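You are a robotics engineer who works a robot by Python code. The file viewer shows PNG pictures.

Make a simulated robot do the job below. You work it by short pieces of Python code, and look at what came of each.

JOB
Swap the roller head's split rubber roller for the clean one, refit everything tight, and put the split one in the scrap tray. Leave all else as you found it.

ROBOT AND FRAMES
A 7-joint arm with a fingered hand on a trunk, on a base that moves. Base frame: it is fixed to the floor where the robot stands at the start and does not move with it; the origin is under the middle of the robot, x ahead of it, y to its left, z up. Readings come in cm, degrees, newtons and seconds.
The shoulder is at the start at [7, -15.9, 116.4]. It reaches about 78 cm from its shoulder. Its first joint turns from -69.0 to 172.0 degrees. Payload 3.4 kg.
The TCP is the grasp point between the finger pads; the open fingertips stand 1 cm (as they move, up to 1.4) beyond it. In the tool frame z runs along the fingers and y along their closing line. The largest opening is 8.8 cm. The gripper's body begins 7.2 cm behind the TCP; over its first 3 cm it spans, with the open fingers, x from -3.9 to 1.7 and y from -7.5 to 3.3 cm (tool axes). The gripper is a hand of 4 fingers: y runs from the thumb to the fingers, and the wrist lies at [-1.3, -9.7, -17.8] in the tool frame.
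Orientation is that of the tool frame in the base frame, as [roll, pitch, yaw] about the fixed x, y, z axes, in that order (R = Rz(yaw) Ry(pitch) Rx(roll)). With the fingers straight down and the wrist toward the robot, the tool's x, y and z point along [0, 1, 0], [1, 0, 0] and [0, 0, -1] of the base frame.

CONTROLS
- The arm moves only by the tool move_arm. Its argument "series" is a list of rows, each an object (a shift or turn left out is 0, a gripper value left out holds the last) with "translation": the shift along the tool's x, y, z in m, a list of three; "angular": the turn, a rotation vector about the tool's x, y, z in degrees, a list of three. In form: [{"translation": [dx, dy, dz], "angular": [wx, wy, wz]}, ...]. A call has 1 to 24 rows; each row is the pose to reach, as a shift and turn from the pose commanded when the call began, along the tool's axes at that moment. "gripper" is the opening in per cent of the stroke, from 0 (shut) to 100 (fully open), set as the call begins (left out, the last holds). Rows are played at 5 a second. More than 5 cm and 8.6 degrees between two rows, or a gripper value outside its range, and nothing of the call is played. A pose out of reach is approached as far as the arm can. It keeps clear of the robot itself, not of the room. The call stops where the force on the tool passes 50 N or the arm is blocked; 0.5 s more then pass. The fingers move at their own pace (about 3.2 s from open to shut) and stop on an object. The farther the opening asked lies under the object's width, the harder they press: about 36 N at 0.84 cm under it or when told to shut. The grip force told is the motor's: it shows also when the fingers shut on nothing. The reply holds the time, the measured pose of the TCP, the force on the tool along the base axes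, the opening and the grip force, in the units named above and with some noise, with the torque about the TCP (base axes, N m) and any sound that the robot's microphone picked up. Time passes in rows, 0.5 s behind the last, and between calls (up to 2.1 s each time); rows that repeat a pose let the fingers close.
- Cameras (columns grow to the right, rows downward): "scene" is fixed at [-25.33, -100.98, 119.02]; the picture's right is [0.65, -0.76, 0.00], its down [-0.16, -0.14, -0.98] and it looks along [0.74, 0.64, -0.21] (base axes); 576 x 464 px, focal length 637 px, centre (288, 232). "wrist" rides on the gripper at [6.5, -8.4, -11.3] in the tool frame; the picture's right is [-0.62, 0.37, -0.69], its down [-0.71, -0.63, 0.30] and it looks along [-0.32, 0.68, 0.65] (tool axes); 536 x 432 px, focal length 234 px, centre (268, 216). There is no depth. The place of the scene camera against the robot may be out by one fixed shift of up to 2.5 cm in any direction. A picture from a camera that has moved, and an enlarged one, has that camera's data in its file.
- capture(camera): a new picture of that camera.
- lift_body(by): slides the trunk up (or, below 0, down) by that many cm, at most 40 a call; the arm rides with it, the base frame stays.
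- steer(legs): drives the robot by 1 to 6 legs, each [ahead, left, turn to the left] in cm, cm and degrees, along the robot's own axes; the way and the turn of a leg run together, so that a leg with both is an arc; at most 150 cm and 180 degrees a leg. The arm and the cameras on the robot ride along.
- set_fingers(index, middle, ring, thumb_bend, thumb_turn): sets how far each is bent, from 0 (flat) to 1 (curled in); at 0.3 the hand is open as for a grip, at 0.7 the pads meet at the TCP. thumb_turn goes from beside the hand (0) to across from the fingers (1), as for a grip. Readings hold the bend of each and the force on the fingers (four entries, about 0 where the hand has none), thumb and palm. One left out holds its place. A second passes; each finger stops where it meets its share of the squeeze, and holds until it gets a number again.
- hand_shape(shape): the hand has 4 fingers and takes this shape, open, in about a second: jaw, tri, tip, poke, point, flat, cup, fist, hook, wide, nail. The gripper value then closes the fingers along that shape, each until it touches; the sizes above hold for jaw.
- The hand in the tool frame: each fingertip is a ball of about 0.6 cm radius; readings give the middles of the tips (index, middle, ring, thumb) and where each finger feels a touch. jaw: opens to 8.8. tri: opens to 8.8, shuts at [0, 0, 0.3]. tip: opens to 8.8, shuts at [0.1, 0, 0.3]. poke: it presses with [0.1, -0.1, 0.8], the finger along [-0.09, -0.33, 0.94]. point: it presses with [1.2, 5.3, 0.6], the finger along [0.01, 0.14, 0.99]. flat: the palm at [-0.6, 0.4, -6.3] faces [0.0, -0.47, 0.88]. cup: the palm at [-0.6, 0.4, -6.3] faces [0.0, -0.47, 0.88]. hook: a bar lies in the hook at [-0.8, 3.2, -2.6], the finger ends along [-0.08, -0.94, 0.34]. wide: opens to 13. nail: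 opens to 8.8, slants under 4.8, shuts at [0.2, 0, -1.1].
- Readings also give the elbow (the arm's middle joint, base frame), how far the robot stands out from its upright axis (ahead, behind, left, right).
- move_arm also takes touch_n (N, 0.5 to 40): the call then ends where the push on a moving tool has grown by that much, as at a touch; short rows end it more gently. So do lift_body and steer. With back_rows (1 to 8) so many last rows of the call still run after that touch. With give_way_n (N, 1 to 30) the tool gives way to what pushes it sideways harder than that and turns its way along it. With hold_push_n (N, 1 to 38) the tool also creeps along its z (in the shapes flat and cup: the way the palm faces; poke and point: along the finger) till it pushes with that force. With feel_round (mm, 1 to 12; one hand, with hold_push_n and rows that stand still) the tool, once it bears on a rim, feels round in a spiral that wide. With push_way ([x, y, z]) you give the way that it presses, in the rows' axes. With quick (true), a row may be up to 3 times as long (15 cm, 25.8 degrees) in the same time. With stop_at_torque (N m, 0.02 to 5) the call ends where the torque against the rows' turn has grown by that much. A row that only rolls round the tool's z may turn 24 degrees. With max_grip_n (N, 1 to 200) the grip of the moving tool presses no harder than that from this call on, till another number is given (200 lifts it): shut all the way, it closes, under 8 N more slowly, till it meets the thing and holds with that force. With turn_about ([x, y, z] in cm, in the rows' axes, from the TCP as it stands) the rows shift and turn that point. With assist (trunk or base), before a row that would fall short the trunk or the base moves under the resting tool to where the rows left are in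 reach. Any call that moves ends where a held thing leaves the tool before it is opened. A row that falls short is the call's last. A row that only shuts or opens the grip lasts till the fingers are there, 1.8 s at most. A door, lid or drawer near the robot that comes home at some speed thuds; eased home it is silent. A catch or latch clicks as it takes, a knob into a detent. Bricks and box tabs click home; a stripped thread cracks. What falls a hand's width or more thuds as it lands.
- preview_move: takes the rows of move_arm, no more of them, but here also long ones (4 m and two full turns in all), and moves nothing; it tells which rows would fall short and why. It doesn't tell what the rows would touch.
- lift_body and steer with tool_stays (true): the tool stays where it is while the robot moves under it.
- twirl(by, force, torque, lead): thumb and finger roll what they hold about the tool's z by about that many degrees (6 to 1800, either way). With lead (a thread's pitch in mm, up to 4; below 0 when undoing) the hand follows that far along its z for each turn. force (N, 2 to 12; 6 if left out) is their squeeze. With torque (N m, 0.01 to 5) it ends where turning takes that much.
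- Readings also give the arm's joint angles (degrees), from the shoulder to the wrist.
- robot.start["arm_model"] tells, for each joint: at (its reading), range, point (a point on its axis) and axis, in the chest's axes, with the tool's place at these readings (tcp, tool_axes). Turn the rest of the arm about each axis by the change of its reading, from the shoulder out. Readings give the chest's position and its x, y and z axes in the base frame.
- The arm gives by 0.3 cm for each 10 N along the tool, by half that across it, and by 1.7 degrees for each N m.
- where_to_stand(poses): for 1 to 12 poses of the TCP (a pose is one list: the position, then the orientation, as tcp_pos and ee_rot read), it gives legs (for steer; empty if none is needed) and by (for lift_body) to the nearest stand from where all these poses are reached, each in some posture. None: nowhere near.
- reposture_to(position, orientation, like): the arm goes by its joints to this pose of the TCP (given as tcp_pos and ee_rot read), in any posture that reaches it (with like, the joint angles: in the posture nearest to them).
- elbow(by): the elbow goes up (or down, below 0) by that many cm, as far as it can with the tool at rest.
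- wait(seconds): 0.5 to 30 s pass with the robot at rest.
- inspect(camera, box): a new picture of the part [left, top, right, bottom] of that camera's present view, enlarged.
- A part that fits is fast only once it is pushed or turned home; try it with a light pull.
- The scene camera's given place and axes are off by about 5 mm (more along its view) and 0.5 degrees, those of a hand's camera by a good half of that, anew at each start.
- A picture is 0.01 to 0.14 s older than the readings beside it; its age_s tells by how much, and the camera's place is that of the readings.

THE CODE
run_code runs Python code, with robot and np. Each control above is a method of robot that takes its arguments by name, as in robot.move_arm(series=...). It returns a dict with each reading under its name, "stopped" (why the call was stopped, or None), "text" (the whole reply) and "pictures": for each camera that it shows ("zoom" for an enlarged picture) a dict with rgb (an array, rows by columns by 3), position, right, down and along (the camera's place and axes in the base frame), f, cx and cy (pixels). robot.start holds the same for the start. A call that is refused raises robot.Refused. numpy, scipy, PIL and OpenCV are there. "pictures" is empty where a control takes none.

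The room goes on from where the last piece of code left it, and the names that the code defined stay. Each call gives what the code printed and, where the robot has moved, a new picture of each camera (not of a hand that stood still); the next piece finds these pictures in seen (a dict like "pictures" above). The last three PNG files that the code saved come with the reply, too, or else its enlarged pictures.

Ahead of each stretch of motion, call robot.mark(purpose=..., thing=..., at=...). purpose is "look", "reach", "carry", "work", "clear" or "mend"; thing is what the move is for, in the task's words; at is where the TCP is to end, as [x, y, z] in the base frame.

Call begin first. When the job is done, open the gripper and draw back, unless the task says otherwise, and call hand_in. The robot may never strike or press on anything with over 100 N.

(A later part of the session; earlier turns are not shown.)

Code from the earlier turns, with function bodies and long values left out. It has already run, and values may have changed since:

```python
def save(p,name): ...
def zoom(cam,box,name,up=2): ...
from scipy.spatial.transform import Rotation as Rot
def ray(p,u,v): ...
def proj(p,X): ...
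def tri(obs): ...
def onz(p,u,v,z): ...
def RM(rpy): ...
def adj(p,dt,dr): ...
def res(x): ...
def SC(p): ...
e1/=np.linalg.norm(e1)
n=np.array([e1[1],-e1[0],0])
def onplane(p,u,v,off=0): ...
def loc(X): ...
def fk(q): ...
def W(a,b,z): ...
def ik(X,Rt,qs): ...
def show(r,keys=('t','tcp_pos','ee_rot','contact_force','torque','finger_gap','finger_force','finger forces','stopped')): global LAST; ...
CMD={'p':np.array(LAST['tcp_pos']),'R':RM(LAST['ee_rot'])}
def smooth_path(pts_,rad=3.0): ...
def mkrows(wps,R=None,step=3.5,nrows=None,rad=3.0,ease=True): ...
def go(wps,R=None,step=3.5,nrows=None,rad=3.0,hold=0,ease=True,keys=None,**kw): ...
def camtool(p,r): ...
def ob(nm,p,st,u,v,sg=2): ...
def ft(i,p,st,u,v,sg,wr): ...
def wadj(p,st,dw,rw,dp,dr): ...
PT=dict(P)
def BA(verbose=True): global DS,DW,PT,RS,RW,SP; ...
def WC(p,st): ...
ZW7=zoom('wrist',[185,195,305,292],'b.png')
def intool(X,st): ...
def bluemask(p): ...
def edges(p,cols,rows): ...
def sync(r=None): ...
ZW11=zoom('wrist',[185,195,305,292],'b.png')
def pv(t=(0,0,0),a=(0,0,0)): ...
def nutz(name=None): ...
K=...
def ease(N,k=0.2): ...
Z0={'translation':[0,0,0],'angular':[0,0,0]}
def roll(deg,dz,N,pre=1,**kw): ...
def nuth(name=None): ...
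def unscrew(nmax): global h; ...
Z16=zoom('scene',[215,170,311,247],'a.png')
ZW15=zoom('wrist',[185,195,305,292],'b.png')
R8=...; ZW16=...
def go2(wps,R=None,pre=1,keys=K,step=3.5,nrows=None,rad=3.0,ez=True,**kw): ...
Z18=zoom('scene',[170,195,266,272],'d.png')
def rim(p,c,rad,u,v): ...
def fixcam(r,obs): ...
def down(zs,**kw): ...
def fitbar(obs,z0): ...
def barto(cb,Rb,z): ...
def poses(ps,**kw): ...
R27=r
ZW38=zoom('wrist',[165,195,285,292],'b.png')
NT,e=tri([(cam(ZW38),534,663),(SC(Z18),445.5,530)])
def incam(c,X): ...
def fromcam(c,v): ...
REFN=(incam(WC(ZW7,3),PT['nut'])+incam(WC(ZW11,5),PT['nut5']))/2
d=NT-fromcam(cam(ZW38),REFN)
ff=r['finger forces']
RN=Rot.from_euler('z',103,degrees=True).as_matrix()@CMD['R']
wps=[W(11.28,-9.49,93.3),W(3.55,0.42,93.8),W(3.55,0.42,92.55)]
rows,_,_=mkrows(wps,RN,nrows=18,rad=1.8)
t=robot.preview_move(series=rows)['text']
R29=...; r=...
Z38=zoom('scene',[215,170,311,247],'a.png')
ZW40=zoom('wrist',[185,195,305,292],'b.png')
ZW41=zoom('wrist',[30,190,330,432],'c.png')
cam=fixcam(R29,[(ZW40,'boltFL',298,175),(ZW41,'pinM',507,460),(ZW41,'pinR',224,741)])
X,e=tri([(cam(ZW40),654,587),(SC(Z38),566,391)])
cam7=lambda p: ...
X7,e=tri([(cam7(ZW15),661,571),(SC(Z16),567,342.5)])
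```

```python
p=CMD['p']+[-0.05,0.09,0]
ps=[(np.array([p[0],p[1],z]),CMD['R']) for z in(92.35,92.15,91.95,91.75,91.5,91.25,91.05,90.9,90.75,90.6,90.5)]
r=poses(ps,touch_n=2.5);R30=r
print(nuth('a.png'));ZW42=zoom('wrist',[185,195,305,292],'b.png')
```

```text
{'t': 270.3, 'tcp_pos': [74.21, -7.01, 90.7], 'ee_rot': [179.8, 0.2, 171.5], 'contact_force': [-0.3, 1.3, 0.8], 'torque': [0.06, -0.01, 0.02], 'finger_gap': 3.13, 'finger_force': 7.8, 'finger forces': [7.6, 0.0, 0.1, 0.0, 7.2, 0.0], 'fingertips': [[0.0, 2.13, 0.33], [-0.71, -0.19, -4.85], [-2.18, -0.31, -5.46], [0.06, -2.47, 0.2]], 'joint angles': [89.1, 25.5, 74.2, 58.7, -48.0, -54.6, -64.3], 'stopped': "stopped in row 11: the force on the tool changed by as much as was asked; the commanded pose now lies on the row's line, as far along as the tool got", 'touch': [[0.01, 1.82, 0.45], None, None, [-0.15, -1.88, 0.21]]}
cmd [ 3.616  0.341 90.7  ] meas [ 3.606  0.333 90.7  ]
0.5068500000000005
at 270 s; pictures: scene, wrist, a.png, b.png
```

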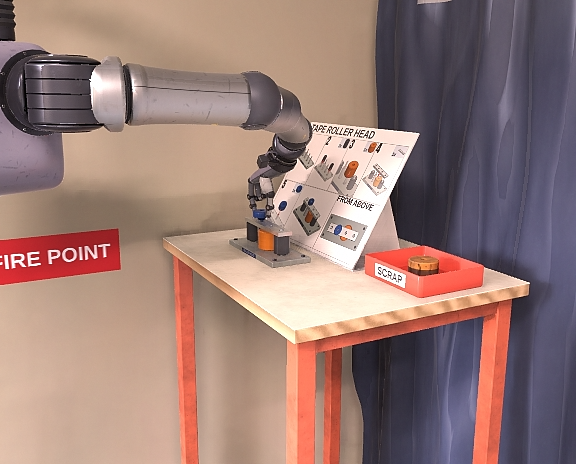

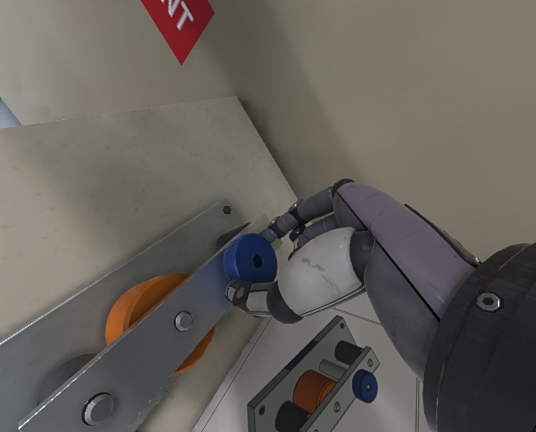

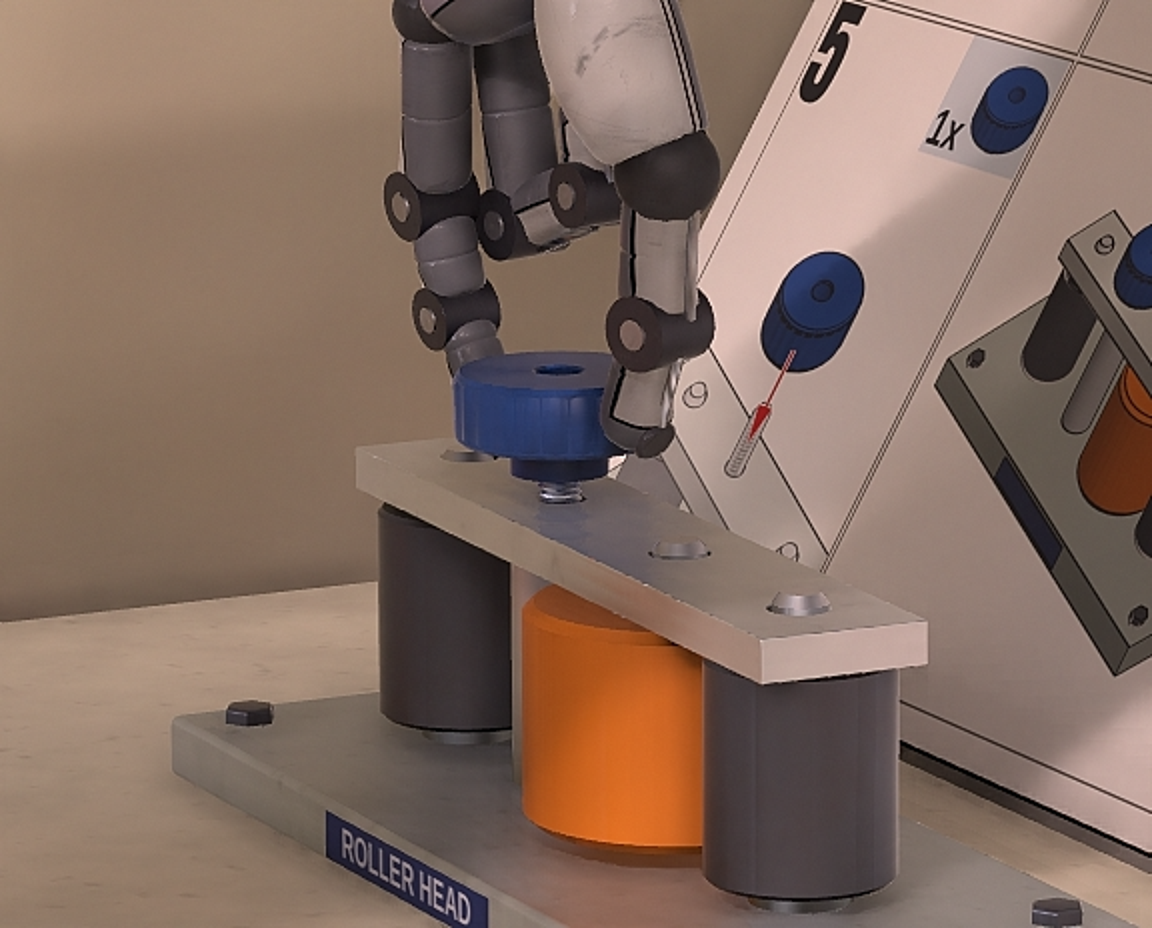

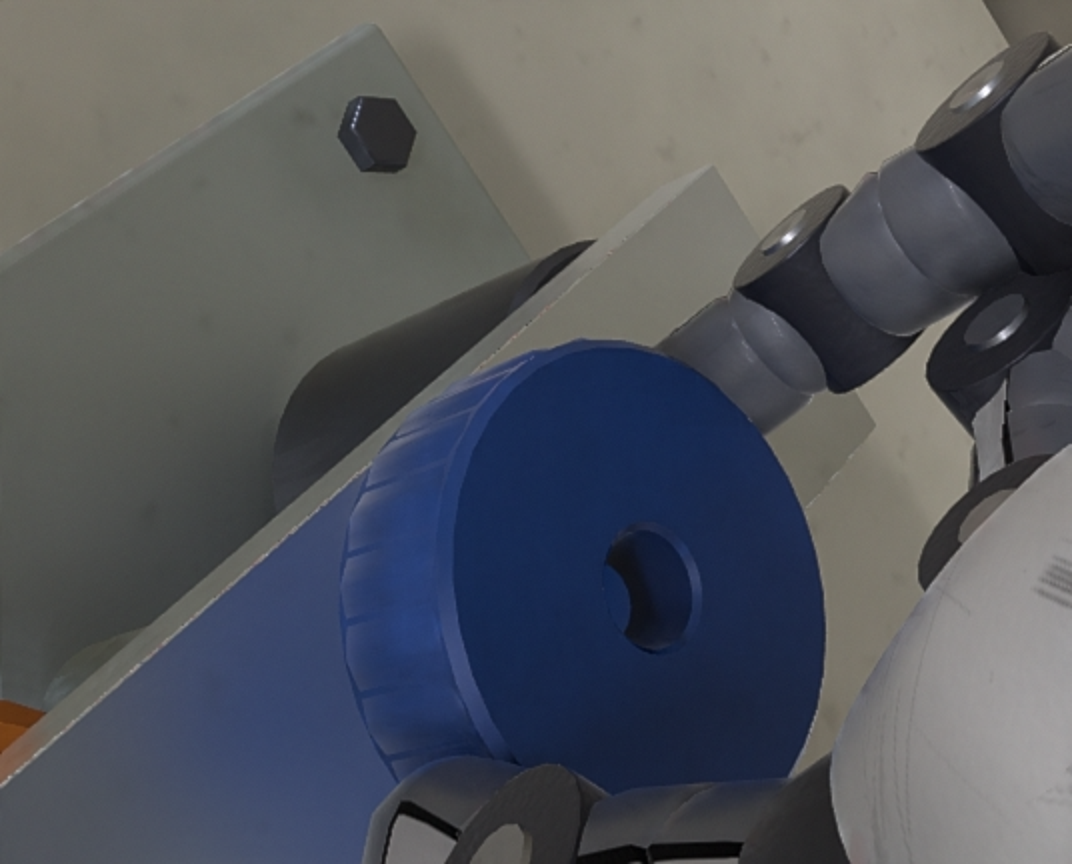

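```python
robot.mark(purpose='work',thing='blue thumb nut: screw it down tight',at=[74.29,-6.99,90.15])
def roll(deg,dz,N,pre=1,dxy=(0,0),**kw):
    t=CMD['R'].T@np.array([dxy[0],dxy[1],-dz])
    rows=[Z0]*pre+[{'translation':[float(x*u/100) for x in t],'angular':[0,0,float(deg*u)]} for u in ease(N)]
    r=robot.move_arm(series=rows,**kw);globals()['LAST']=r
    if r['stopped']: sync(r)
    else:
        CMD['p']=CMD['p']+CMD['R']@t;CMD['R']=CMD['R']@Rot.from_rotvec([0,0,np.radians(deg)]).as_matrix()
    return r
def brief(r): print(round(nuth('a.png'),3),{k:r.get(k) for k in('t','tcp_pos','ee_rot','contact_force','torque','finger_gap','touch','stopped')},[l for l in r['text'].split('\n') if 'sound' in l or 'heard' in l])
r=roll(144,0.13,18,pre=0,stop_at_torque=0.12);brief(r)
if not r['stopped']:
    r=roll(-144,-0.04,12,gripper=56,dxy=(0.05,0));brief(r)
    r=roll(144,0.1,16,gripper=0,max_grip_n=8,stop_at_torque=0.12);brief(r)
ZW43=zoom('wrist',[185,195,305,292],'b.png')
```

```text
0.454 {'t': 274.7, 'tcp_pos': [74.39, -6.99, 90.63], 'ee_rot': [-179.9, -0.5, 27.6], 'contact_force': [3.2, -1.6, 2.1], 'torque': [0.02, 0.0, 0.06], 'finger_gap': 3.22, 'touch': [[0.06, 1.81, 0.28], None, None, [-0.13, -1.93, 0.25]], 'stopped': None} []
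0.455 {'t': 278.9, 'tcp_pos': [74.38, -6.94, 90.62], 'ee_rot': [179.5, -0.3, 171.9], 'contact_force': [0.2, 0.5, 0.6], 'torque': [-0.01, -0.02, -0.02], 'finger_gap': 5.04, 'touch': None, 'stopped': None} []
0.411 {'t': 283.6, 'tcp_pos': [74.32, -6.99, 90.44], 'ee_rot': [-179.9, -0.2, 27.7], 'contact_force': [-0.1, -2.5, -0.8], 'torque': [-0.02, -0.01, 0.06], 'finger_gap': 3.15, 'touch': [[-0.07, 1.72, 0.28], None, None, [0.1, -1.86, 0.14]], 'stopped': None} []
at 284 s; pictures: scene, wrist, a.png, b.png
```

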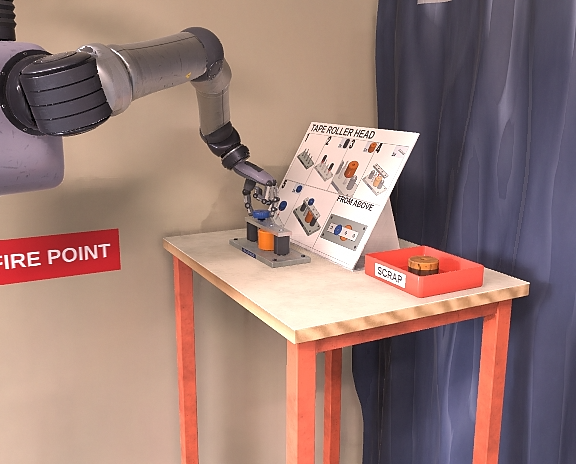

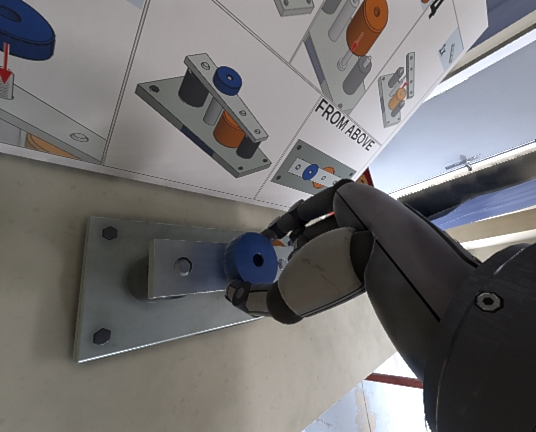

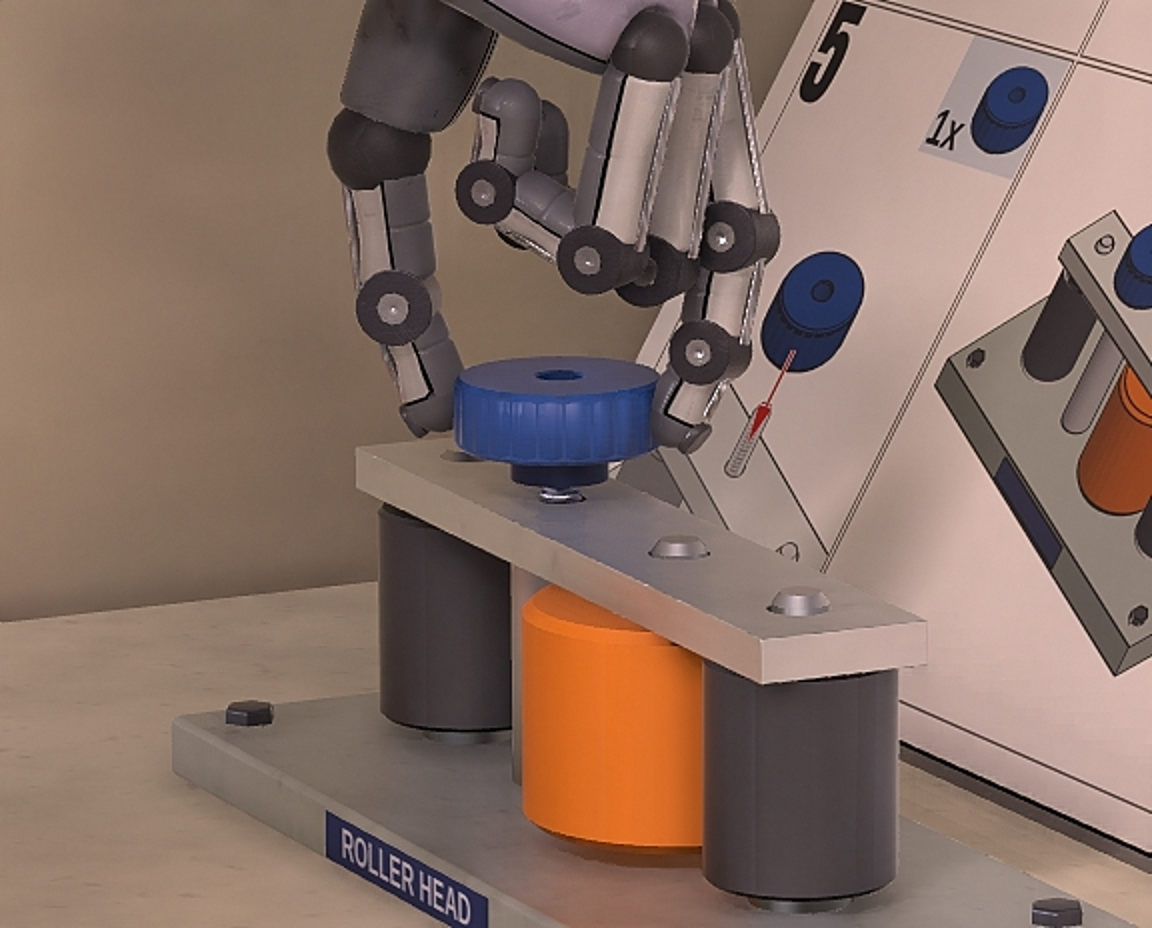

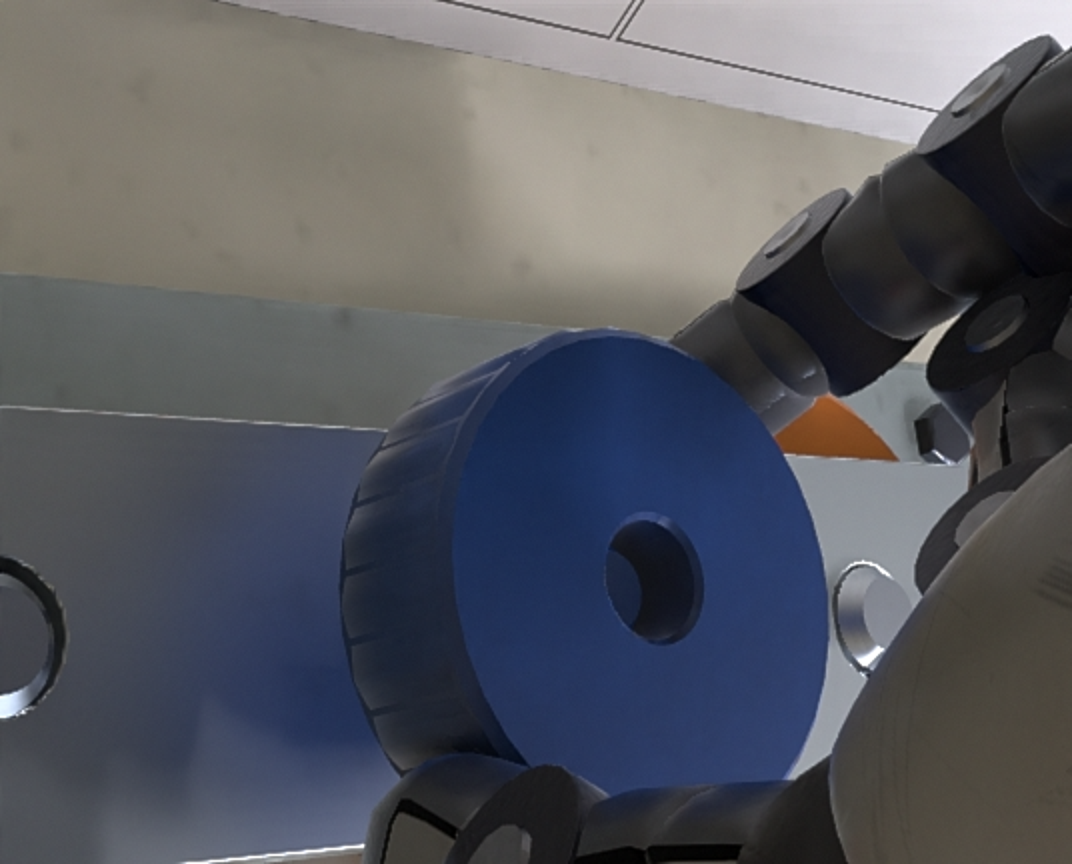

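```python
h=nuth()
for i in range(7):
    r=roll(-144,0,12,gripper=56,dxy=(-0.04,0.02) if i==0 else (0,0))
    if r['stopped']: brief(r);break
    r=roll(144,0.05,16,gripper=0,max_grip_n=8,stop_at_torque=0.14);brief(r)
    h2=nuth();d=h-h2;h=h2
    if r['stopped'] or d<0.02: break
ZW44=zoom('wrist',[185,195,305,292],'b.png')
```

```text
0.331 {'t': 293.1, 'tcp_pos': [74.3, -7.05, 90.44], 'ee_rot': [-179.7, -0.1, 27.6], 'contact_force': [1.4, -2.3, -1.4], 'torque': [-0.08, -0.04, 0.04], 'finger_gap': 3.28, 'touch': [[0.02, 1.77, 0.31], None, None, [0.01, -1.92, 0.21]], 'stopped': None} []
0.303 {'t': 302.2, 'tcp_pos': [74.06, -7.0, 90.28], 'ee_rot': [-179.7, -0.3, 27.3], 'contact_force': [3.6, -1.1, -0.1], 'torque': [-0.03, -0.03, 0.04], 'finger_gap': 3.27, 'touch': [[0.09, 1.91, 0.33], None, None, [0.05, -1.73, 0.2]], 'stopped': None} []
0.264 {'t': 311.4, 'tcp_pos': [74.47, -7.04, 90.31], 'ee_rot': [179.9, -0.5, 27.5], 'contact_force': [4.1, -1.3, -0.3], 'torque': [-0.01, 0.0, 0.02], 'finger_gap': 3.24, 'touch': [[0.07, 1.79, 0.26], None, None, [0.1, -1.88, 0.22]], 'stopped': None} []
0.205 {'t': 320.3, 'tcp_pos': [74.24, -6.95, 90.22], 'ee_rot': [-180.0, -0.2, 27.6], 'contact_force': [1.4, -3.0, 0.3], 'torque': [-0.06, -0.04, 0.05], 'finger_gap': 3.19, 'touch': [[-0.02, 1.9, 0.33], None, None, [0.07, -1.88, 0.21]], 'stopped': None} []
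0.163 {'t': 329.5, 'tcp_pos': [74.22, -6.96, 90.18], 'ee_rot': [-179.8, -0.2, 27.8], 'contact_force': [1.6, -1.9, -0.8], 'torque': [-0.03, -0.02, 0.03], 'finger_gap': 3.21, 'touch': [[0.0, 1.96, 0.29], None, None, [0.06, -1.93, 0.21]], 'stopped': None} []
0.114 {'t': 338.7, 'tcp_pos': [74.32, -7.01, 90.2], 'ee_rot': [-179.9, -0.2, 27.8], 'contact_force': [0.9, -3.0, -0.9], 'torque': [-0.02, 0.0, 0.07], 'finger_gap': 3.29, 'touch': [[0.06, 1.88, 0.36], None, None, [-0.01, -1.96, 0.24]], 'stopped': None} []
0.061 {'t': 347.8, 'tcp_pos': [74.33, -7.01, 90.06], 'ee_rot': [-180.0, -0.1, 27.5], 'contact_force': [3.0, -1.1, 0.0], 'torque': [-0.02, -0.02, -0.01], 'finger_gap': 3.34, 'touch': [[-0.04, 1.97, 0.33], None, None, [-0.09, -1.91, 0.22]], 'stopped': None} []
at 348 s; pictures: scene, wrist, a.png, b.png
```

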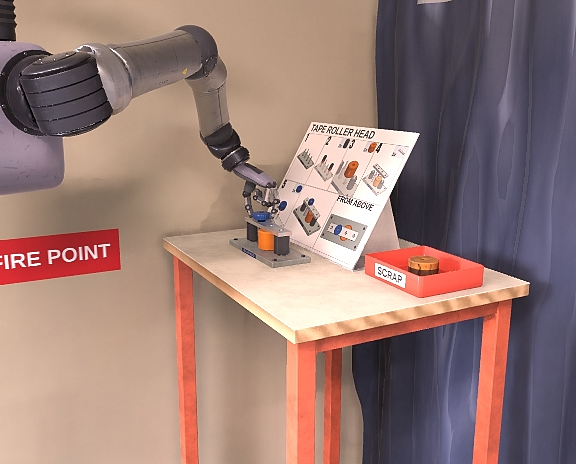

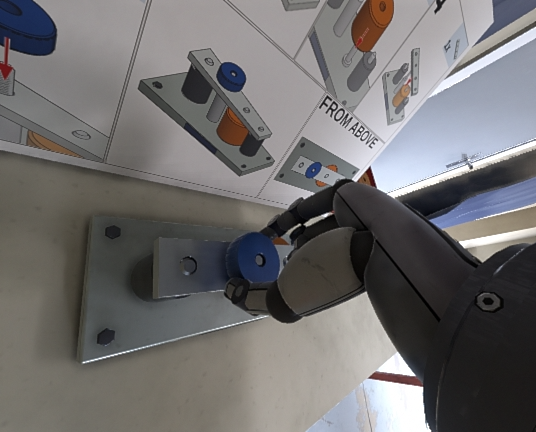

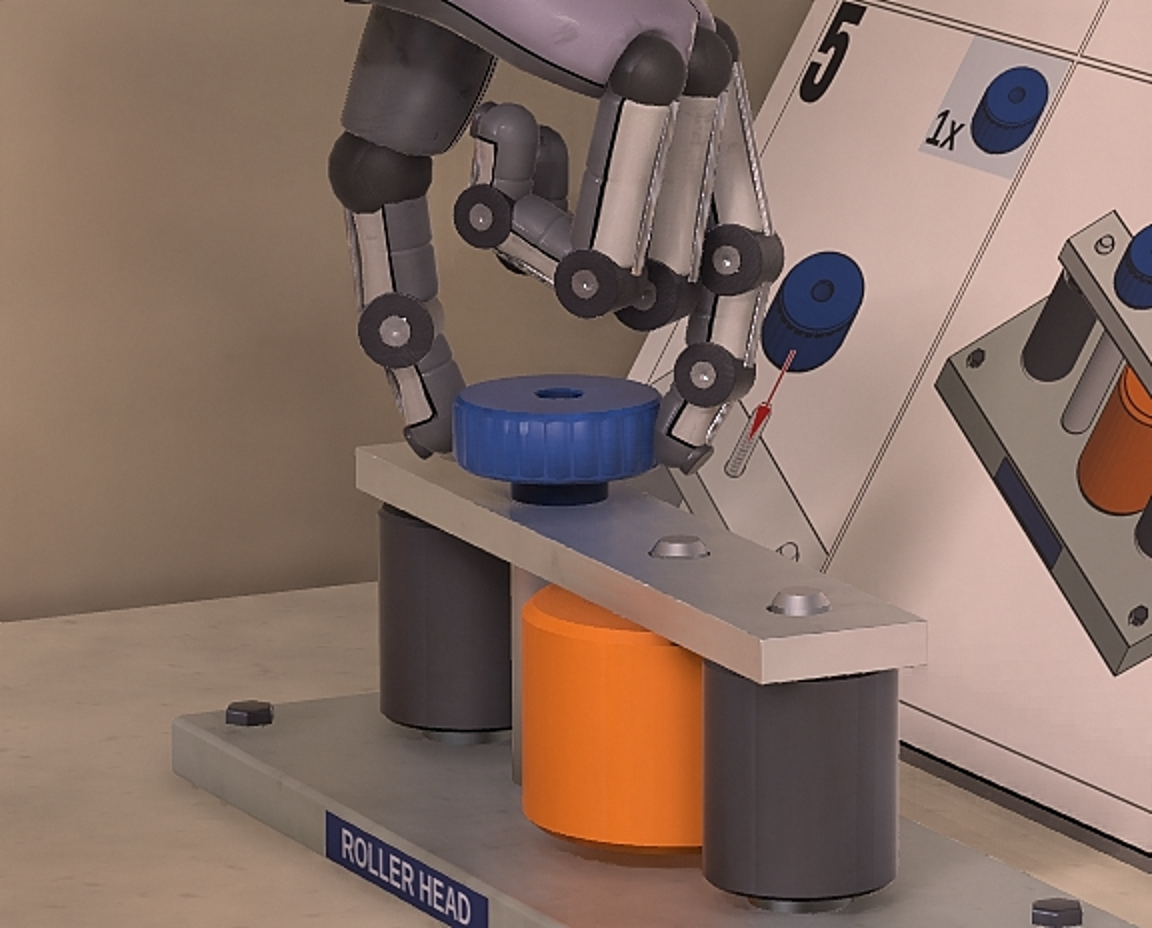

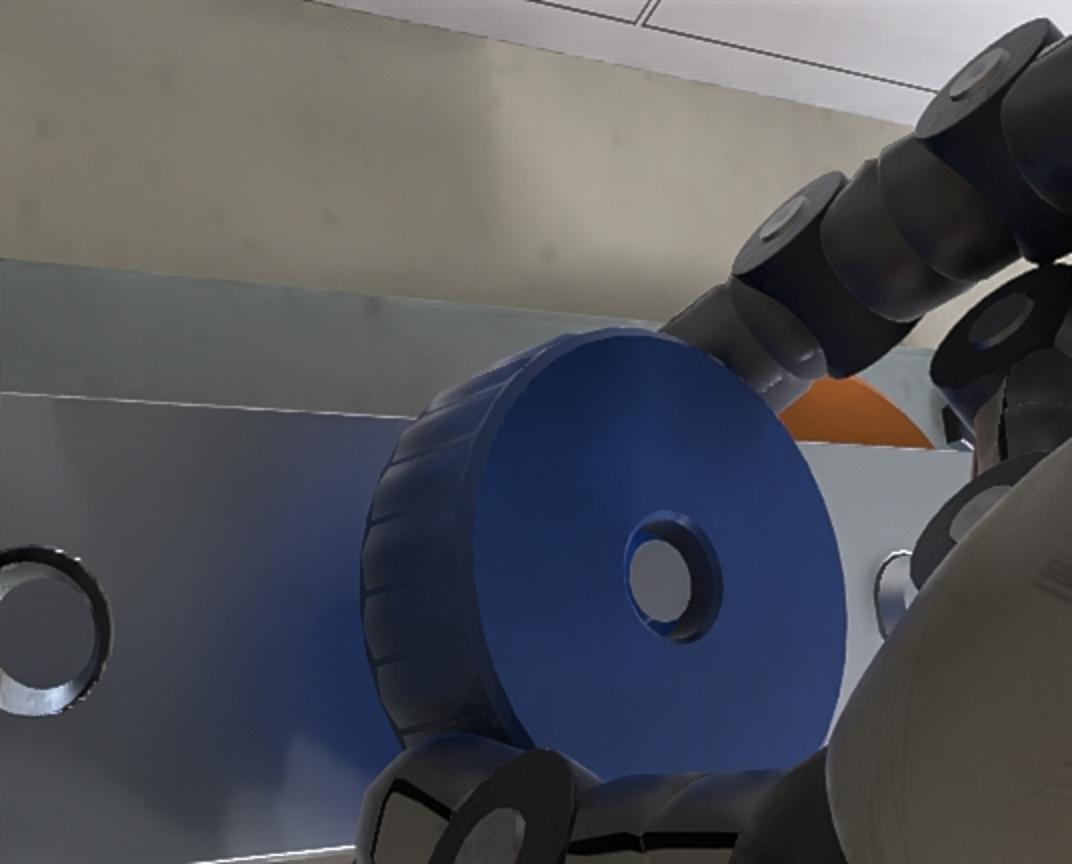

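```python
r=roll(-144,-0.05,12,gripper=56,dxy=(0.03,-0.02))
r=roll(144,0.05,22,gripper=0,max_grip_n=15,stop_at_torque=0.2);brief(r);print(r['text'])
ZW45=zoom('wrist',[185,195,305,292],'b.png')
```

```text
0.007 {'t': 358.1, 'tcp_pos': [74.24, -7.09, 90.04], 'ee_rot': [-179.7, -0.2, 27.8], 'contact_force': [0.2, -2.5, 0.0], 'torque': [-0.02, 0.01, 0.01], 'finger_gap': 3.02, 'touch': [[0.06, 1.81, 0.22], None, None, [0.21, -1.89, 0.22]], 'stopped': None} []
t: 358.1
tcp_pos: [74.24, -7.09, 90.04]
ee_rot: [-179.7, -0.2, 27.8]
contact_force: [0.2, -2.5, 0.0]
torque: [-0.02, 0.01, 0.01]
finger_gap: 3.02
finger_force: 15.2
shape: tip
bend: [0.56, 1.0, 1.0, 0.55, 1.0]
finger forces: [15.9, 0.1, 0.0, 0.0, 13.0, 0.0]
fingertips: [[0.04, 2.1, 0.29], [-0.69, -0.18, -4.97], [-2.06, -0.47, -5.53], [0.05, -2.29, 0.23]]
touch: [[0.06, 1.81, 0.22], -, -, [0.21, -1.89, 0.22]]
joint angles: [108.8, -7.7, 33.2, 63.1, -74.8, -69.6, 123.1]
elbow: [49.14, -14.41, 123.31]
joints allow a turn about the tool's z of: [30.0, -80.0]
trunk travel left (down, up): [-78.8, 5.2]
robot x, y, heading: [15.34, -3.94, -0.0]
stands out: [62.6, 25.8, 25.2, 25.2]
chest position: [15.21, -4.03, 116.49]
chest axes: [[1.0, -0.0004, -0.0013], [0.0004, 1.0, 0.0011], [0.0013, -0.0011, 1.0]]
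at 358 s; pictures: scene, wrist, a.png, b.png
```

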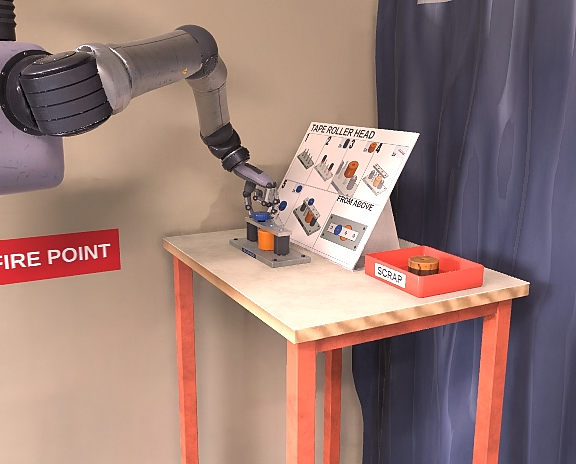

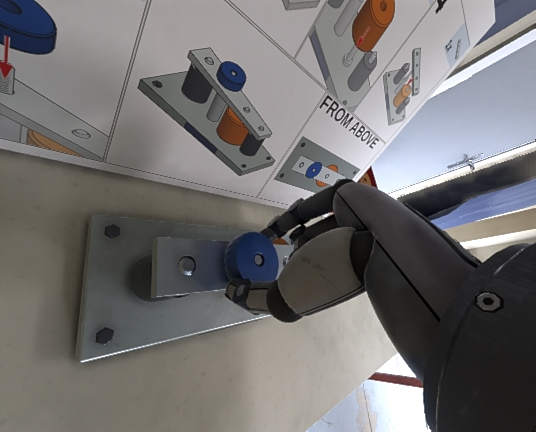

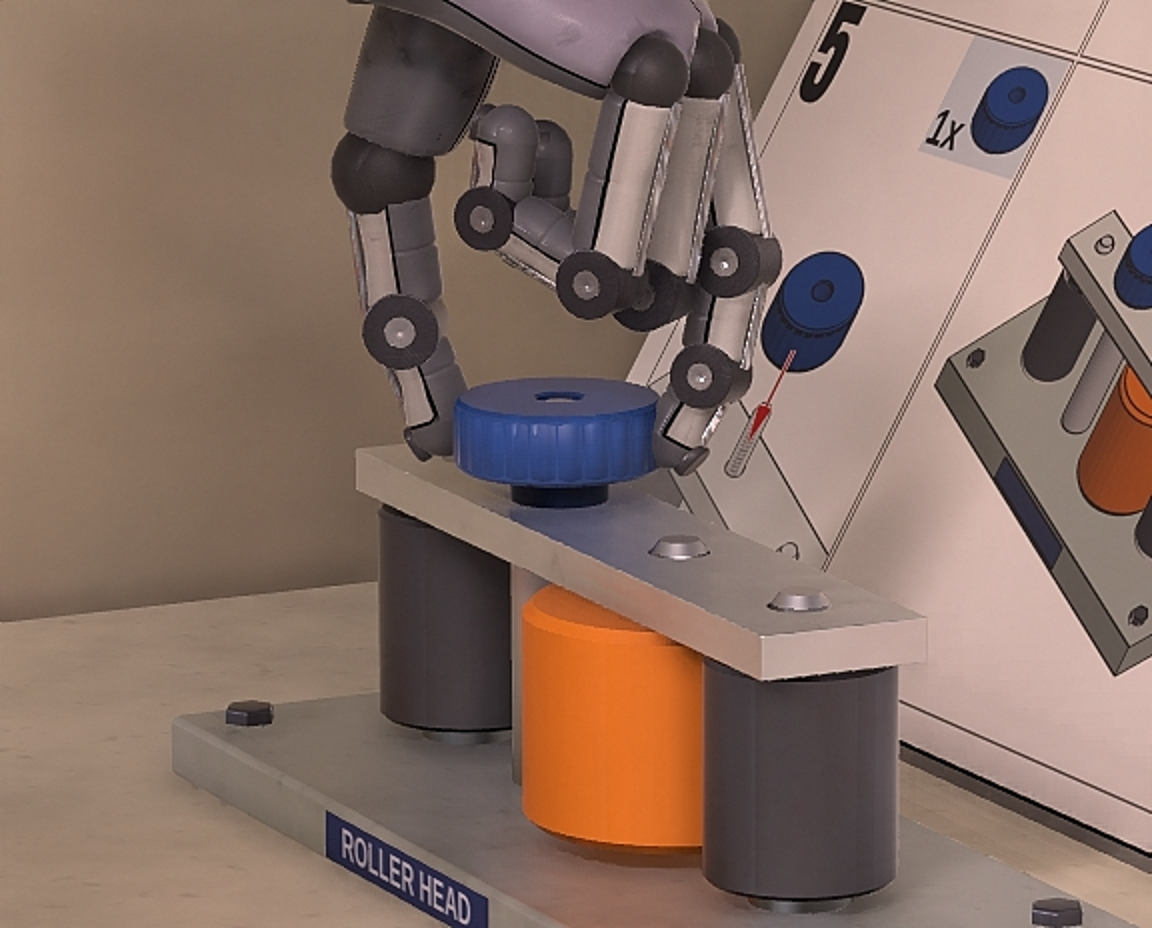

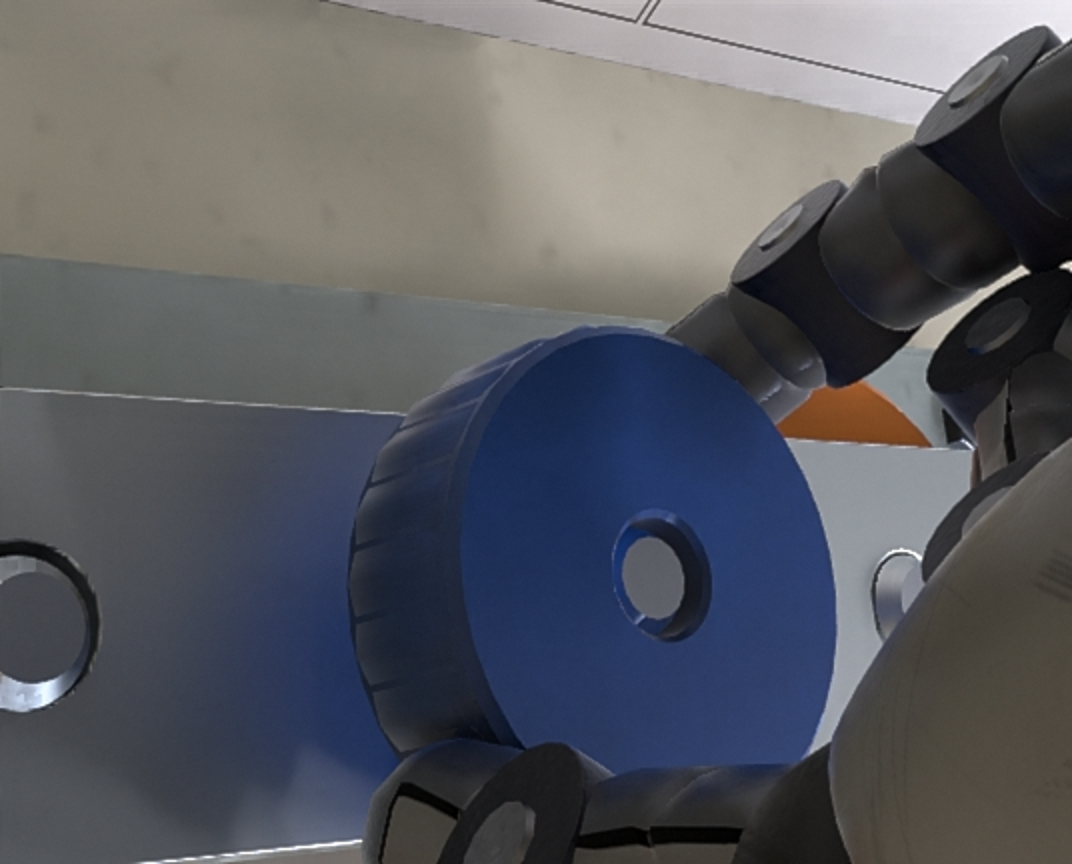

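```python
r=roll(-90,-0.02,8,gripper=56)
rows=[Z0]+[{'translation':[0,0,0.0002*i/23],'angular':[0,0,3.0*i]} for i in range(1,24)]
r=robot.move_arm(series=rows,gripper=0,max_grip_n=24,stop_at_torque=0.35);LAST=r;print(r['text']);print(nuth('a.png'),nutz())
ZW46=zoom('wrist',[185,195,305,292],'b.png')
```

```text
t: 368.8
tcp_pos: [74.36, -6.82, 90.15]
ee_rot: [179.8, -0.3, 49.1]
contact_force: [4.0, -0.7, 0.5]
torque: [-0.07, -0.08, 0.18]
finger_gap: 2.53
finger_force: 24.2
shape: tip
bend: [0.55, 1.0, 1.0, 0.6, 1.0]
finger forces: [27.4, 0.1, 0.0, 0.1, 23.2, 0.1]
fingertips: [[0.11, 2.09, 0.41], [-0.67, -0.22, -4.98], [-2.16, -0.34, -5.34], [-0.2, -2.22, 0.19]]
touch: [[0.09, 1.85, 0.45], -, -, [-0.15, -1.78, 0.19]]
joint angles: [114.9, -4.6, 30.5, 76.4, -83.7, -54.3, 116.3]
elbow: [48.22, -16.43, 126.09]
joints allow a turn about the tool's z of: [50.0, -60.0]
trunk travel left (down, up): [-78.8, 5.2]
robot x, y, heading: [15.34, -3.94, -0.0]
stands out: [63.1, 25.8, 25.2, 25.2]
chest position: [15.26, -4.07, 116.55]
chest axes: [[1.0, -0.0004, -0.0019], [0.0004, 1.0, 0.0008], [0.0019, -0.0008, 1.0]]
-0.0065099999999998935 [(np.float64(387.3), np.float64(477.3)), (np.float64(382.8), np.float64(482.1)), (np.float64(417.3), np.float64(397.0)), (np.float64(410.6), np.float64(480.3))]
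at 369 s; pictures: scene, wrist, a.png, b.png
```

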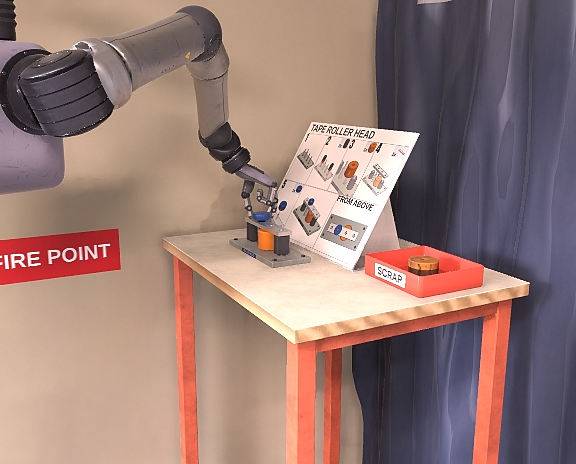

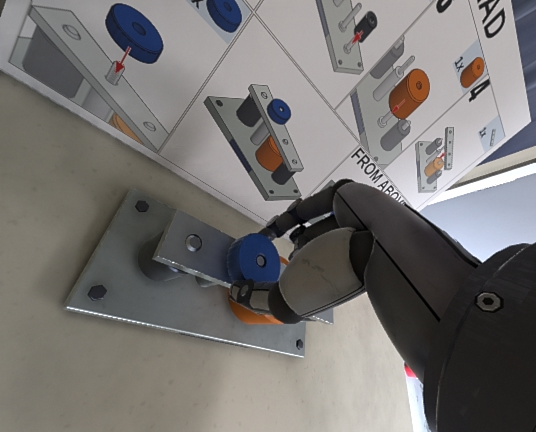

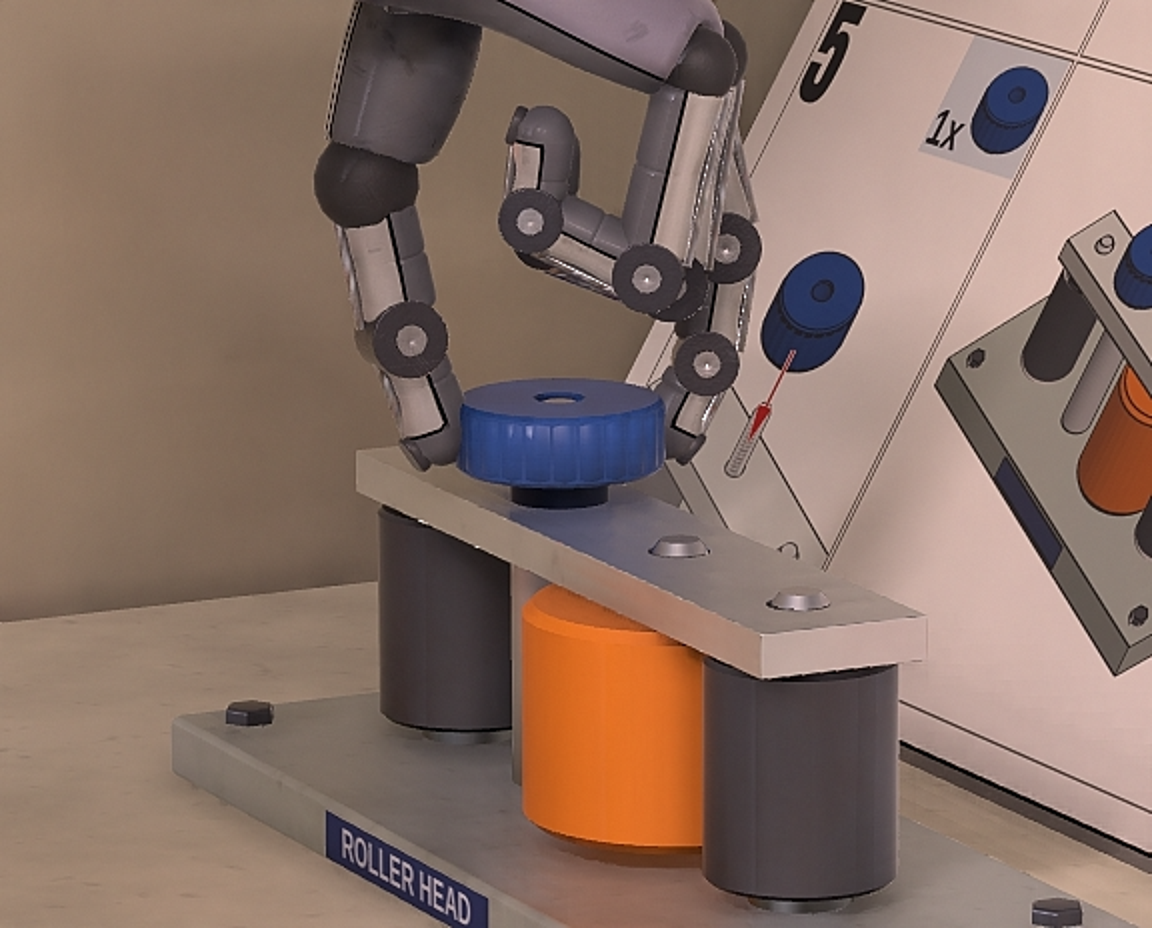

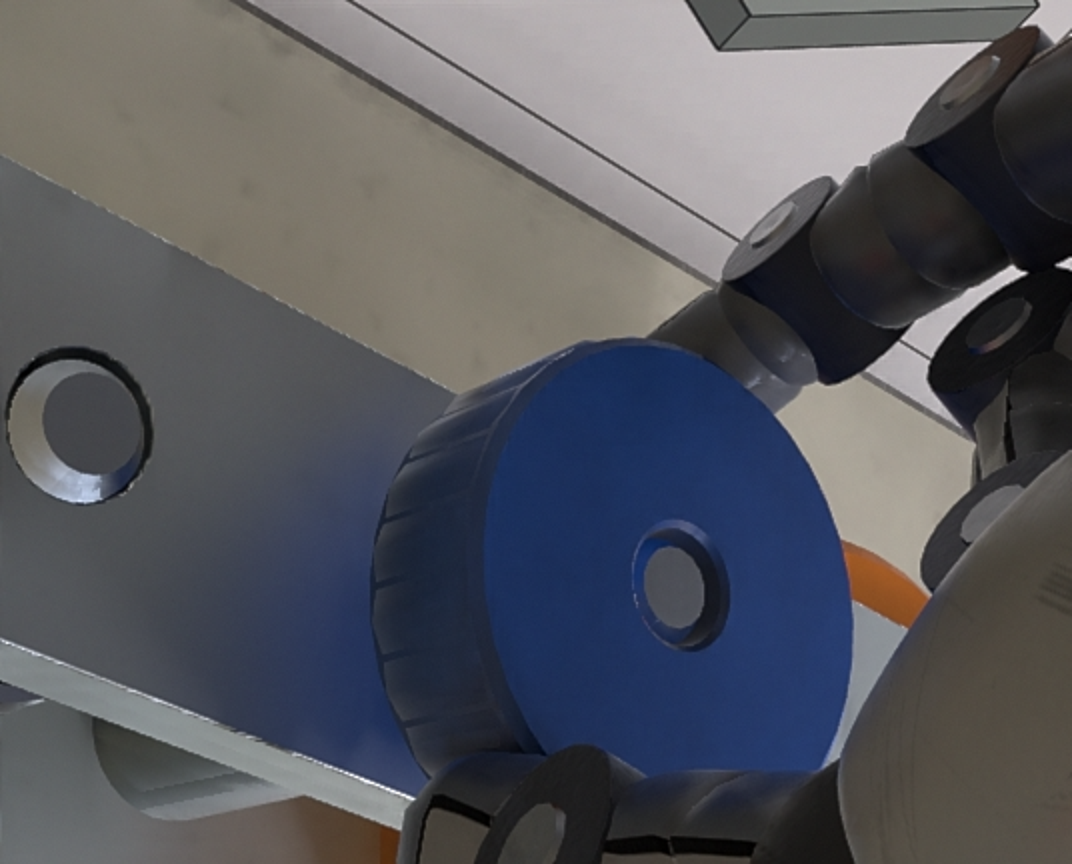

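```python
rows=[{'translation':[0,0,0],'angular':[0,0,2.0*i]} for i in range(1,7)]
r=robot.move_arm(series=rows,stop_at_torque=0.2);LAST=r;print(r['text']);print(nuth('a.png'),nutz())
ZW47=zoom('wrist',[185,195,305,292],'b.png')
```

```text
t: 370.4
tcp_pos: [74.38, -6.87, 90.16]
ee_rot: [179.8, -0.2, 37.6]
contact_force: [3.5, -1.6, -0.2]
torque: [-0.04, -0.04, 0.28]
finger_gap: 2.53
finger_force: 24.0
shape: tip
bend: [0.55, 1.0, 1.0, 0.6, 1.0]
finger forces: [27.0, 0.0, 0.1, 0.0, 21.3, 0.0]
fingertips: [[0.11, 2.09, 0.41], [-0.67, -0.22, -4.98], [-2.16, -0.34, -5.34], [-0.11, -2.2, 0.18]]
touch: [[0.09, 1.89, 0.41], -, -, [-0.07, -1.91, 0.24]]
joint angles: [112.3, -7.2, 30.7, 69.7, -77.2, -61.8, 119.9]
elbow: [48.27, -14.81, 124.8]
joints allow a turn about the tool's z of: [40.0, -70.0]
trunk travel left (down, up): [-78.8, 5.2]
robot x, y, heading: [15.34, -3.94, -0.0]
stands out: [62.8, 25.8, 25.2, 25.2]
chest position: [15.25, -4.05, 116.55]
chest axes: [[1.0, -0.0003, -0.0019], [0.0003, 1.0, 0.0007], [0.0019, -0.0007, 1.0]]
-0.01859999999999947 [(np.float64(408.5), np.float64(478.0)), (np.float64(382.9), np.float64(482.7)), (np.float64(417.1), np.float64(397.1)), (np.float64(383.5), np.float64(480.2))]
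at 370 s; pictures: scene, wrist, a.png, b.png
```

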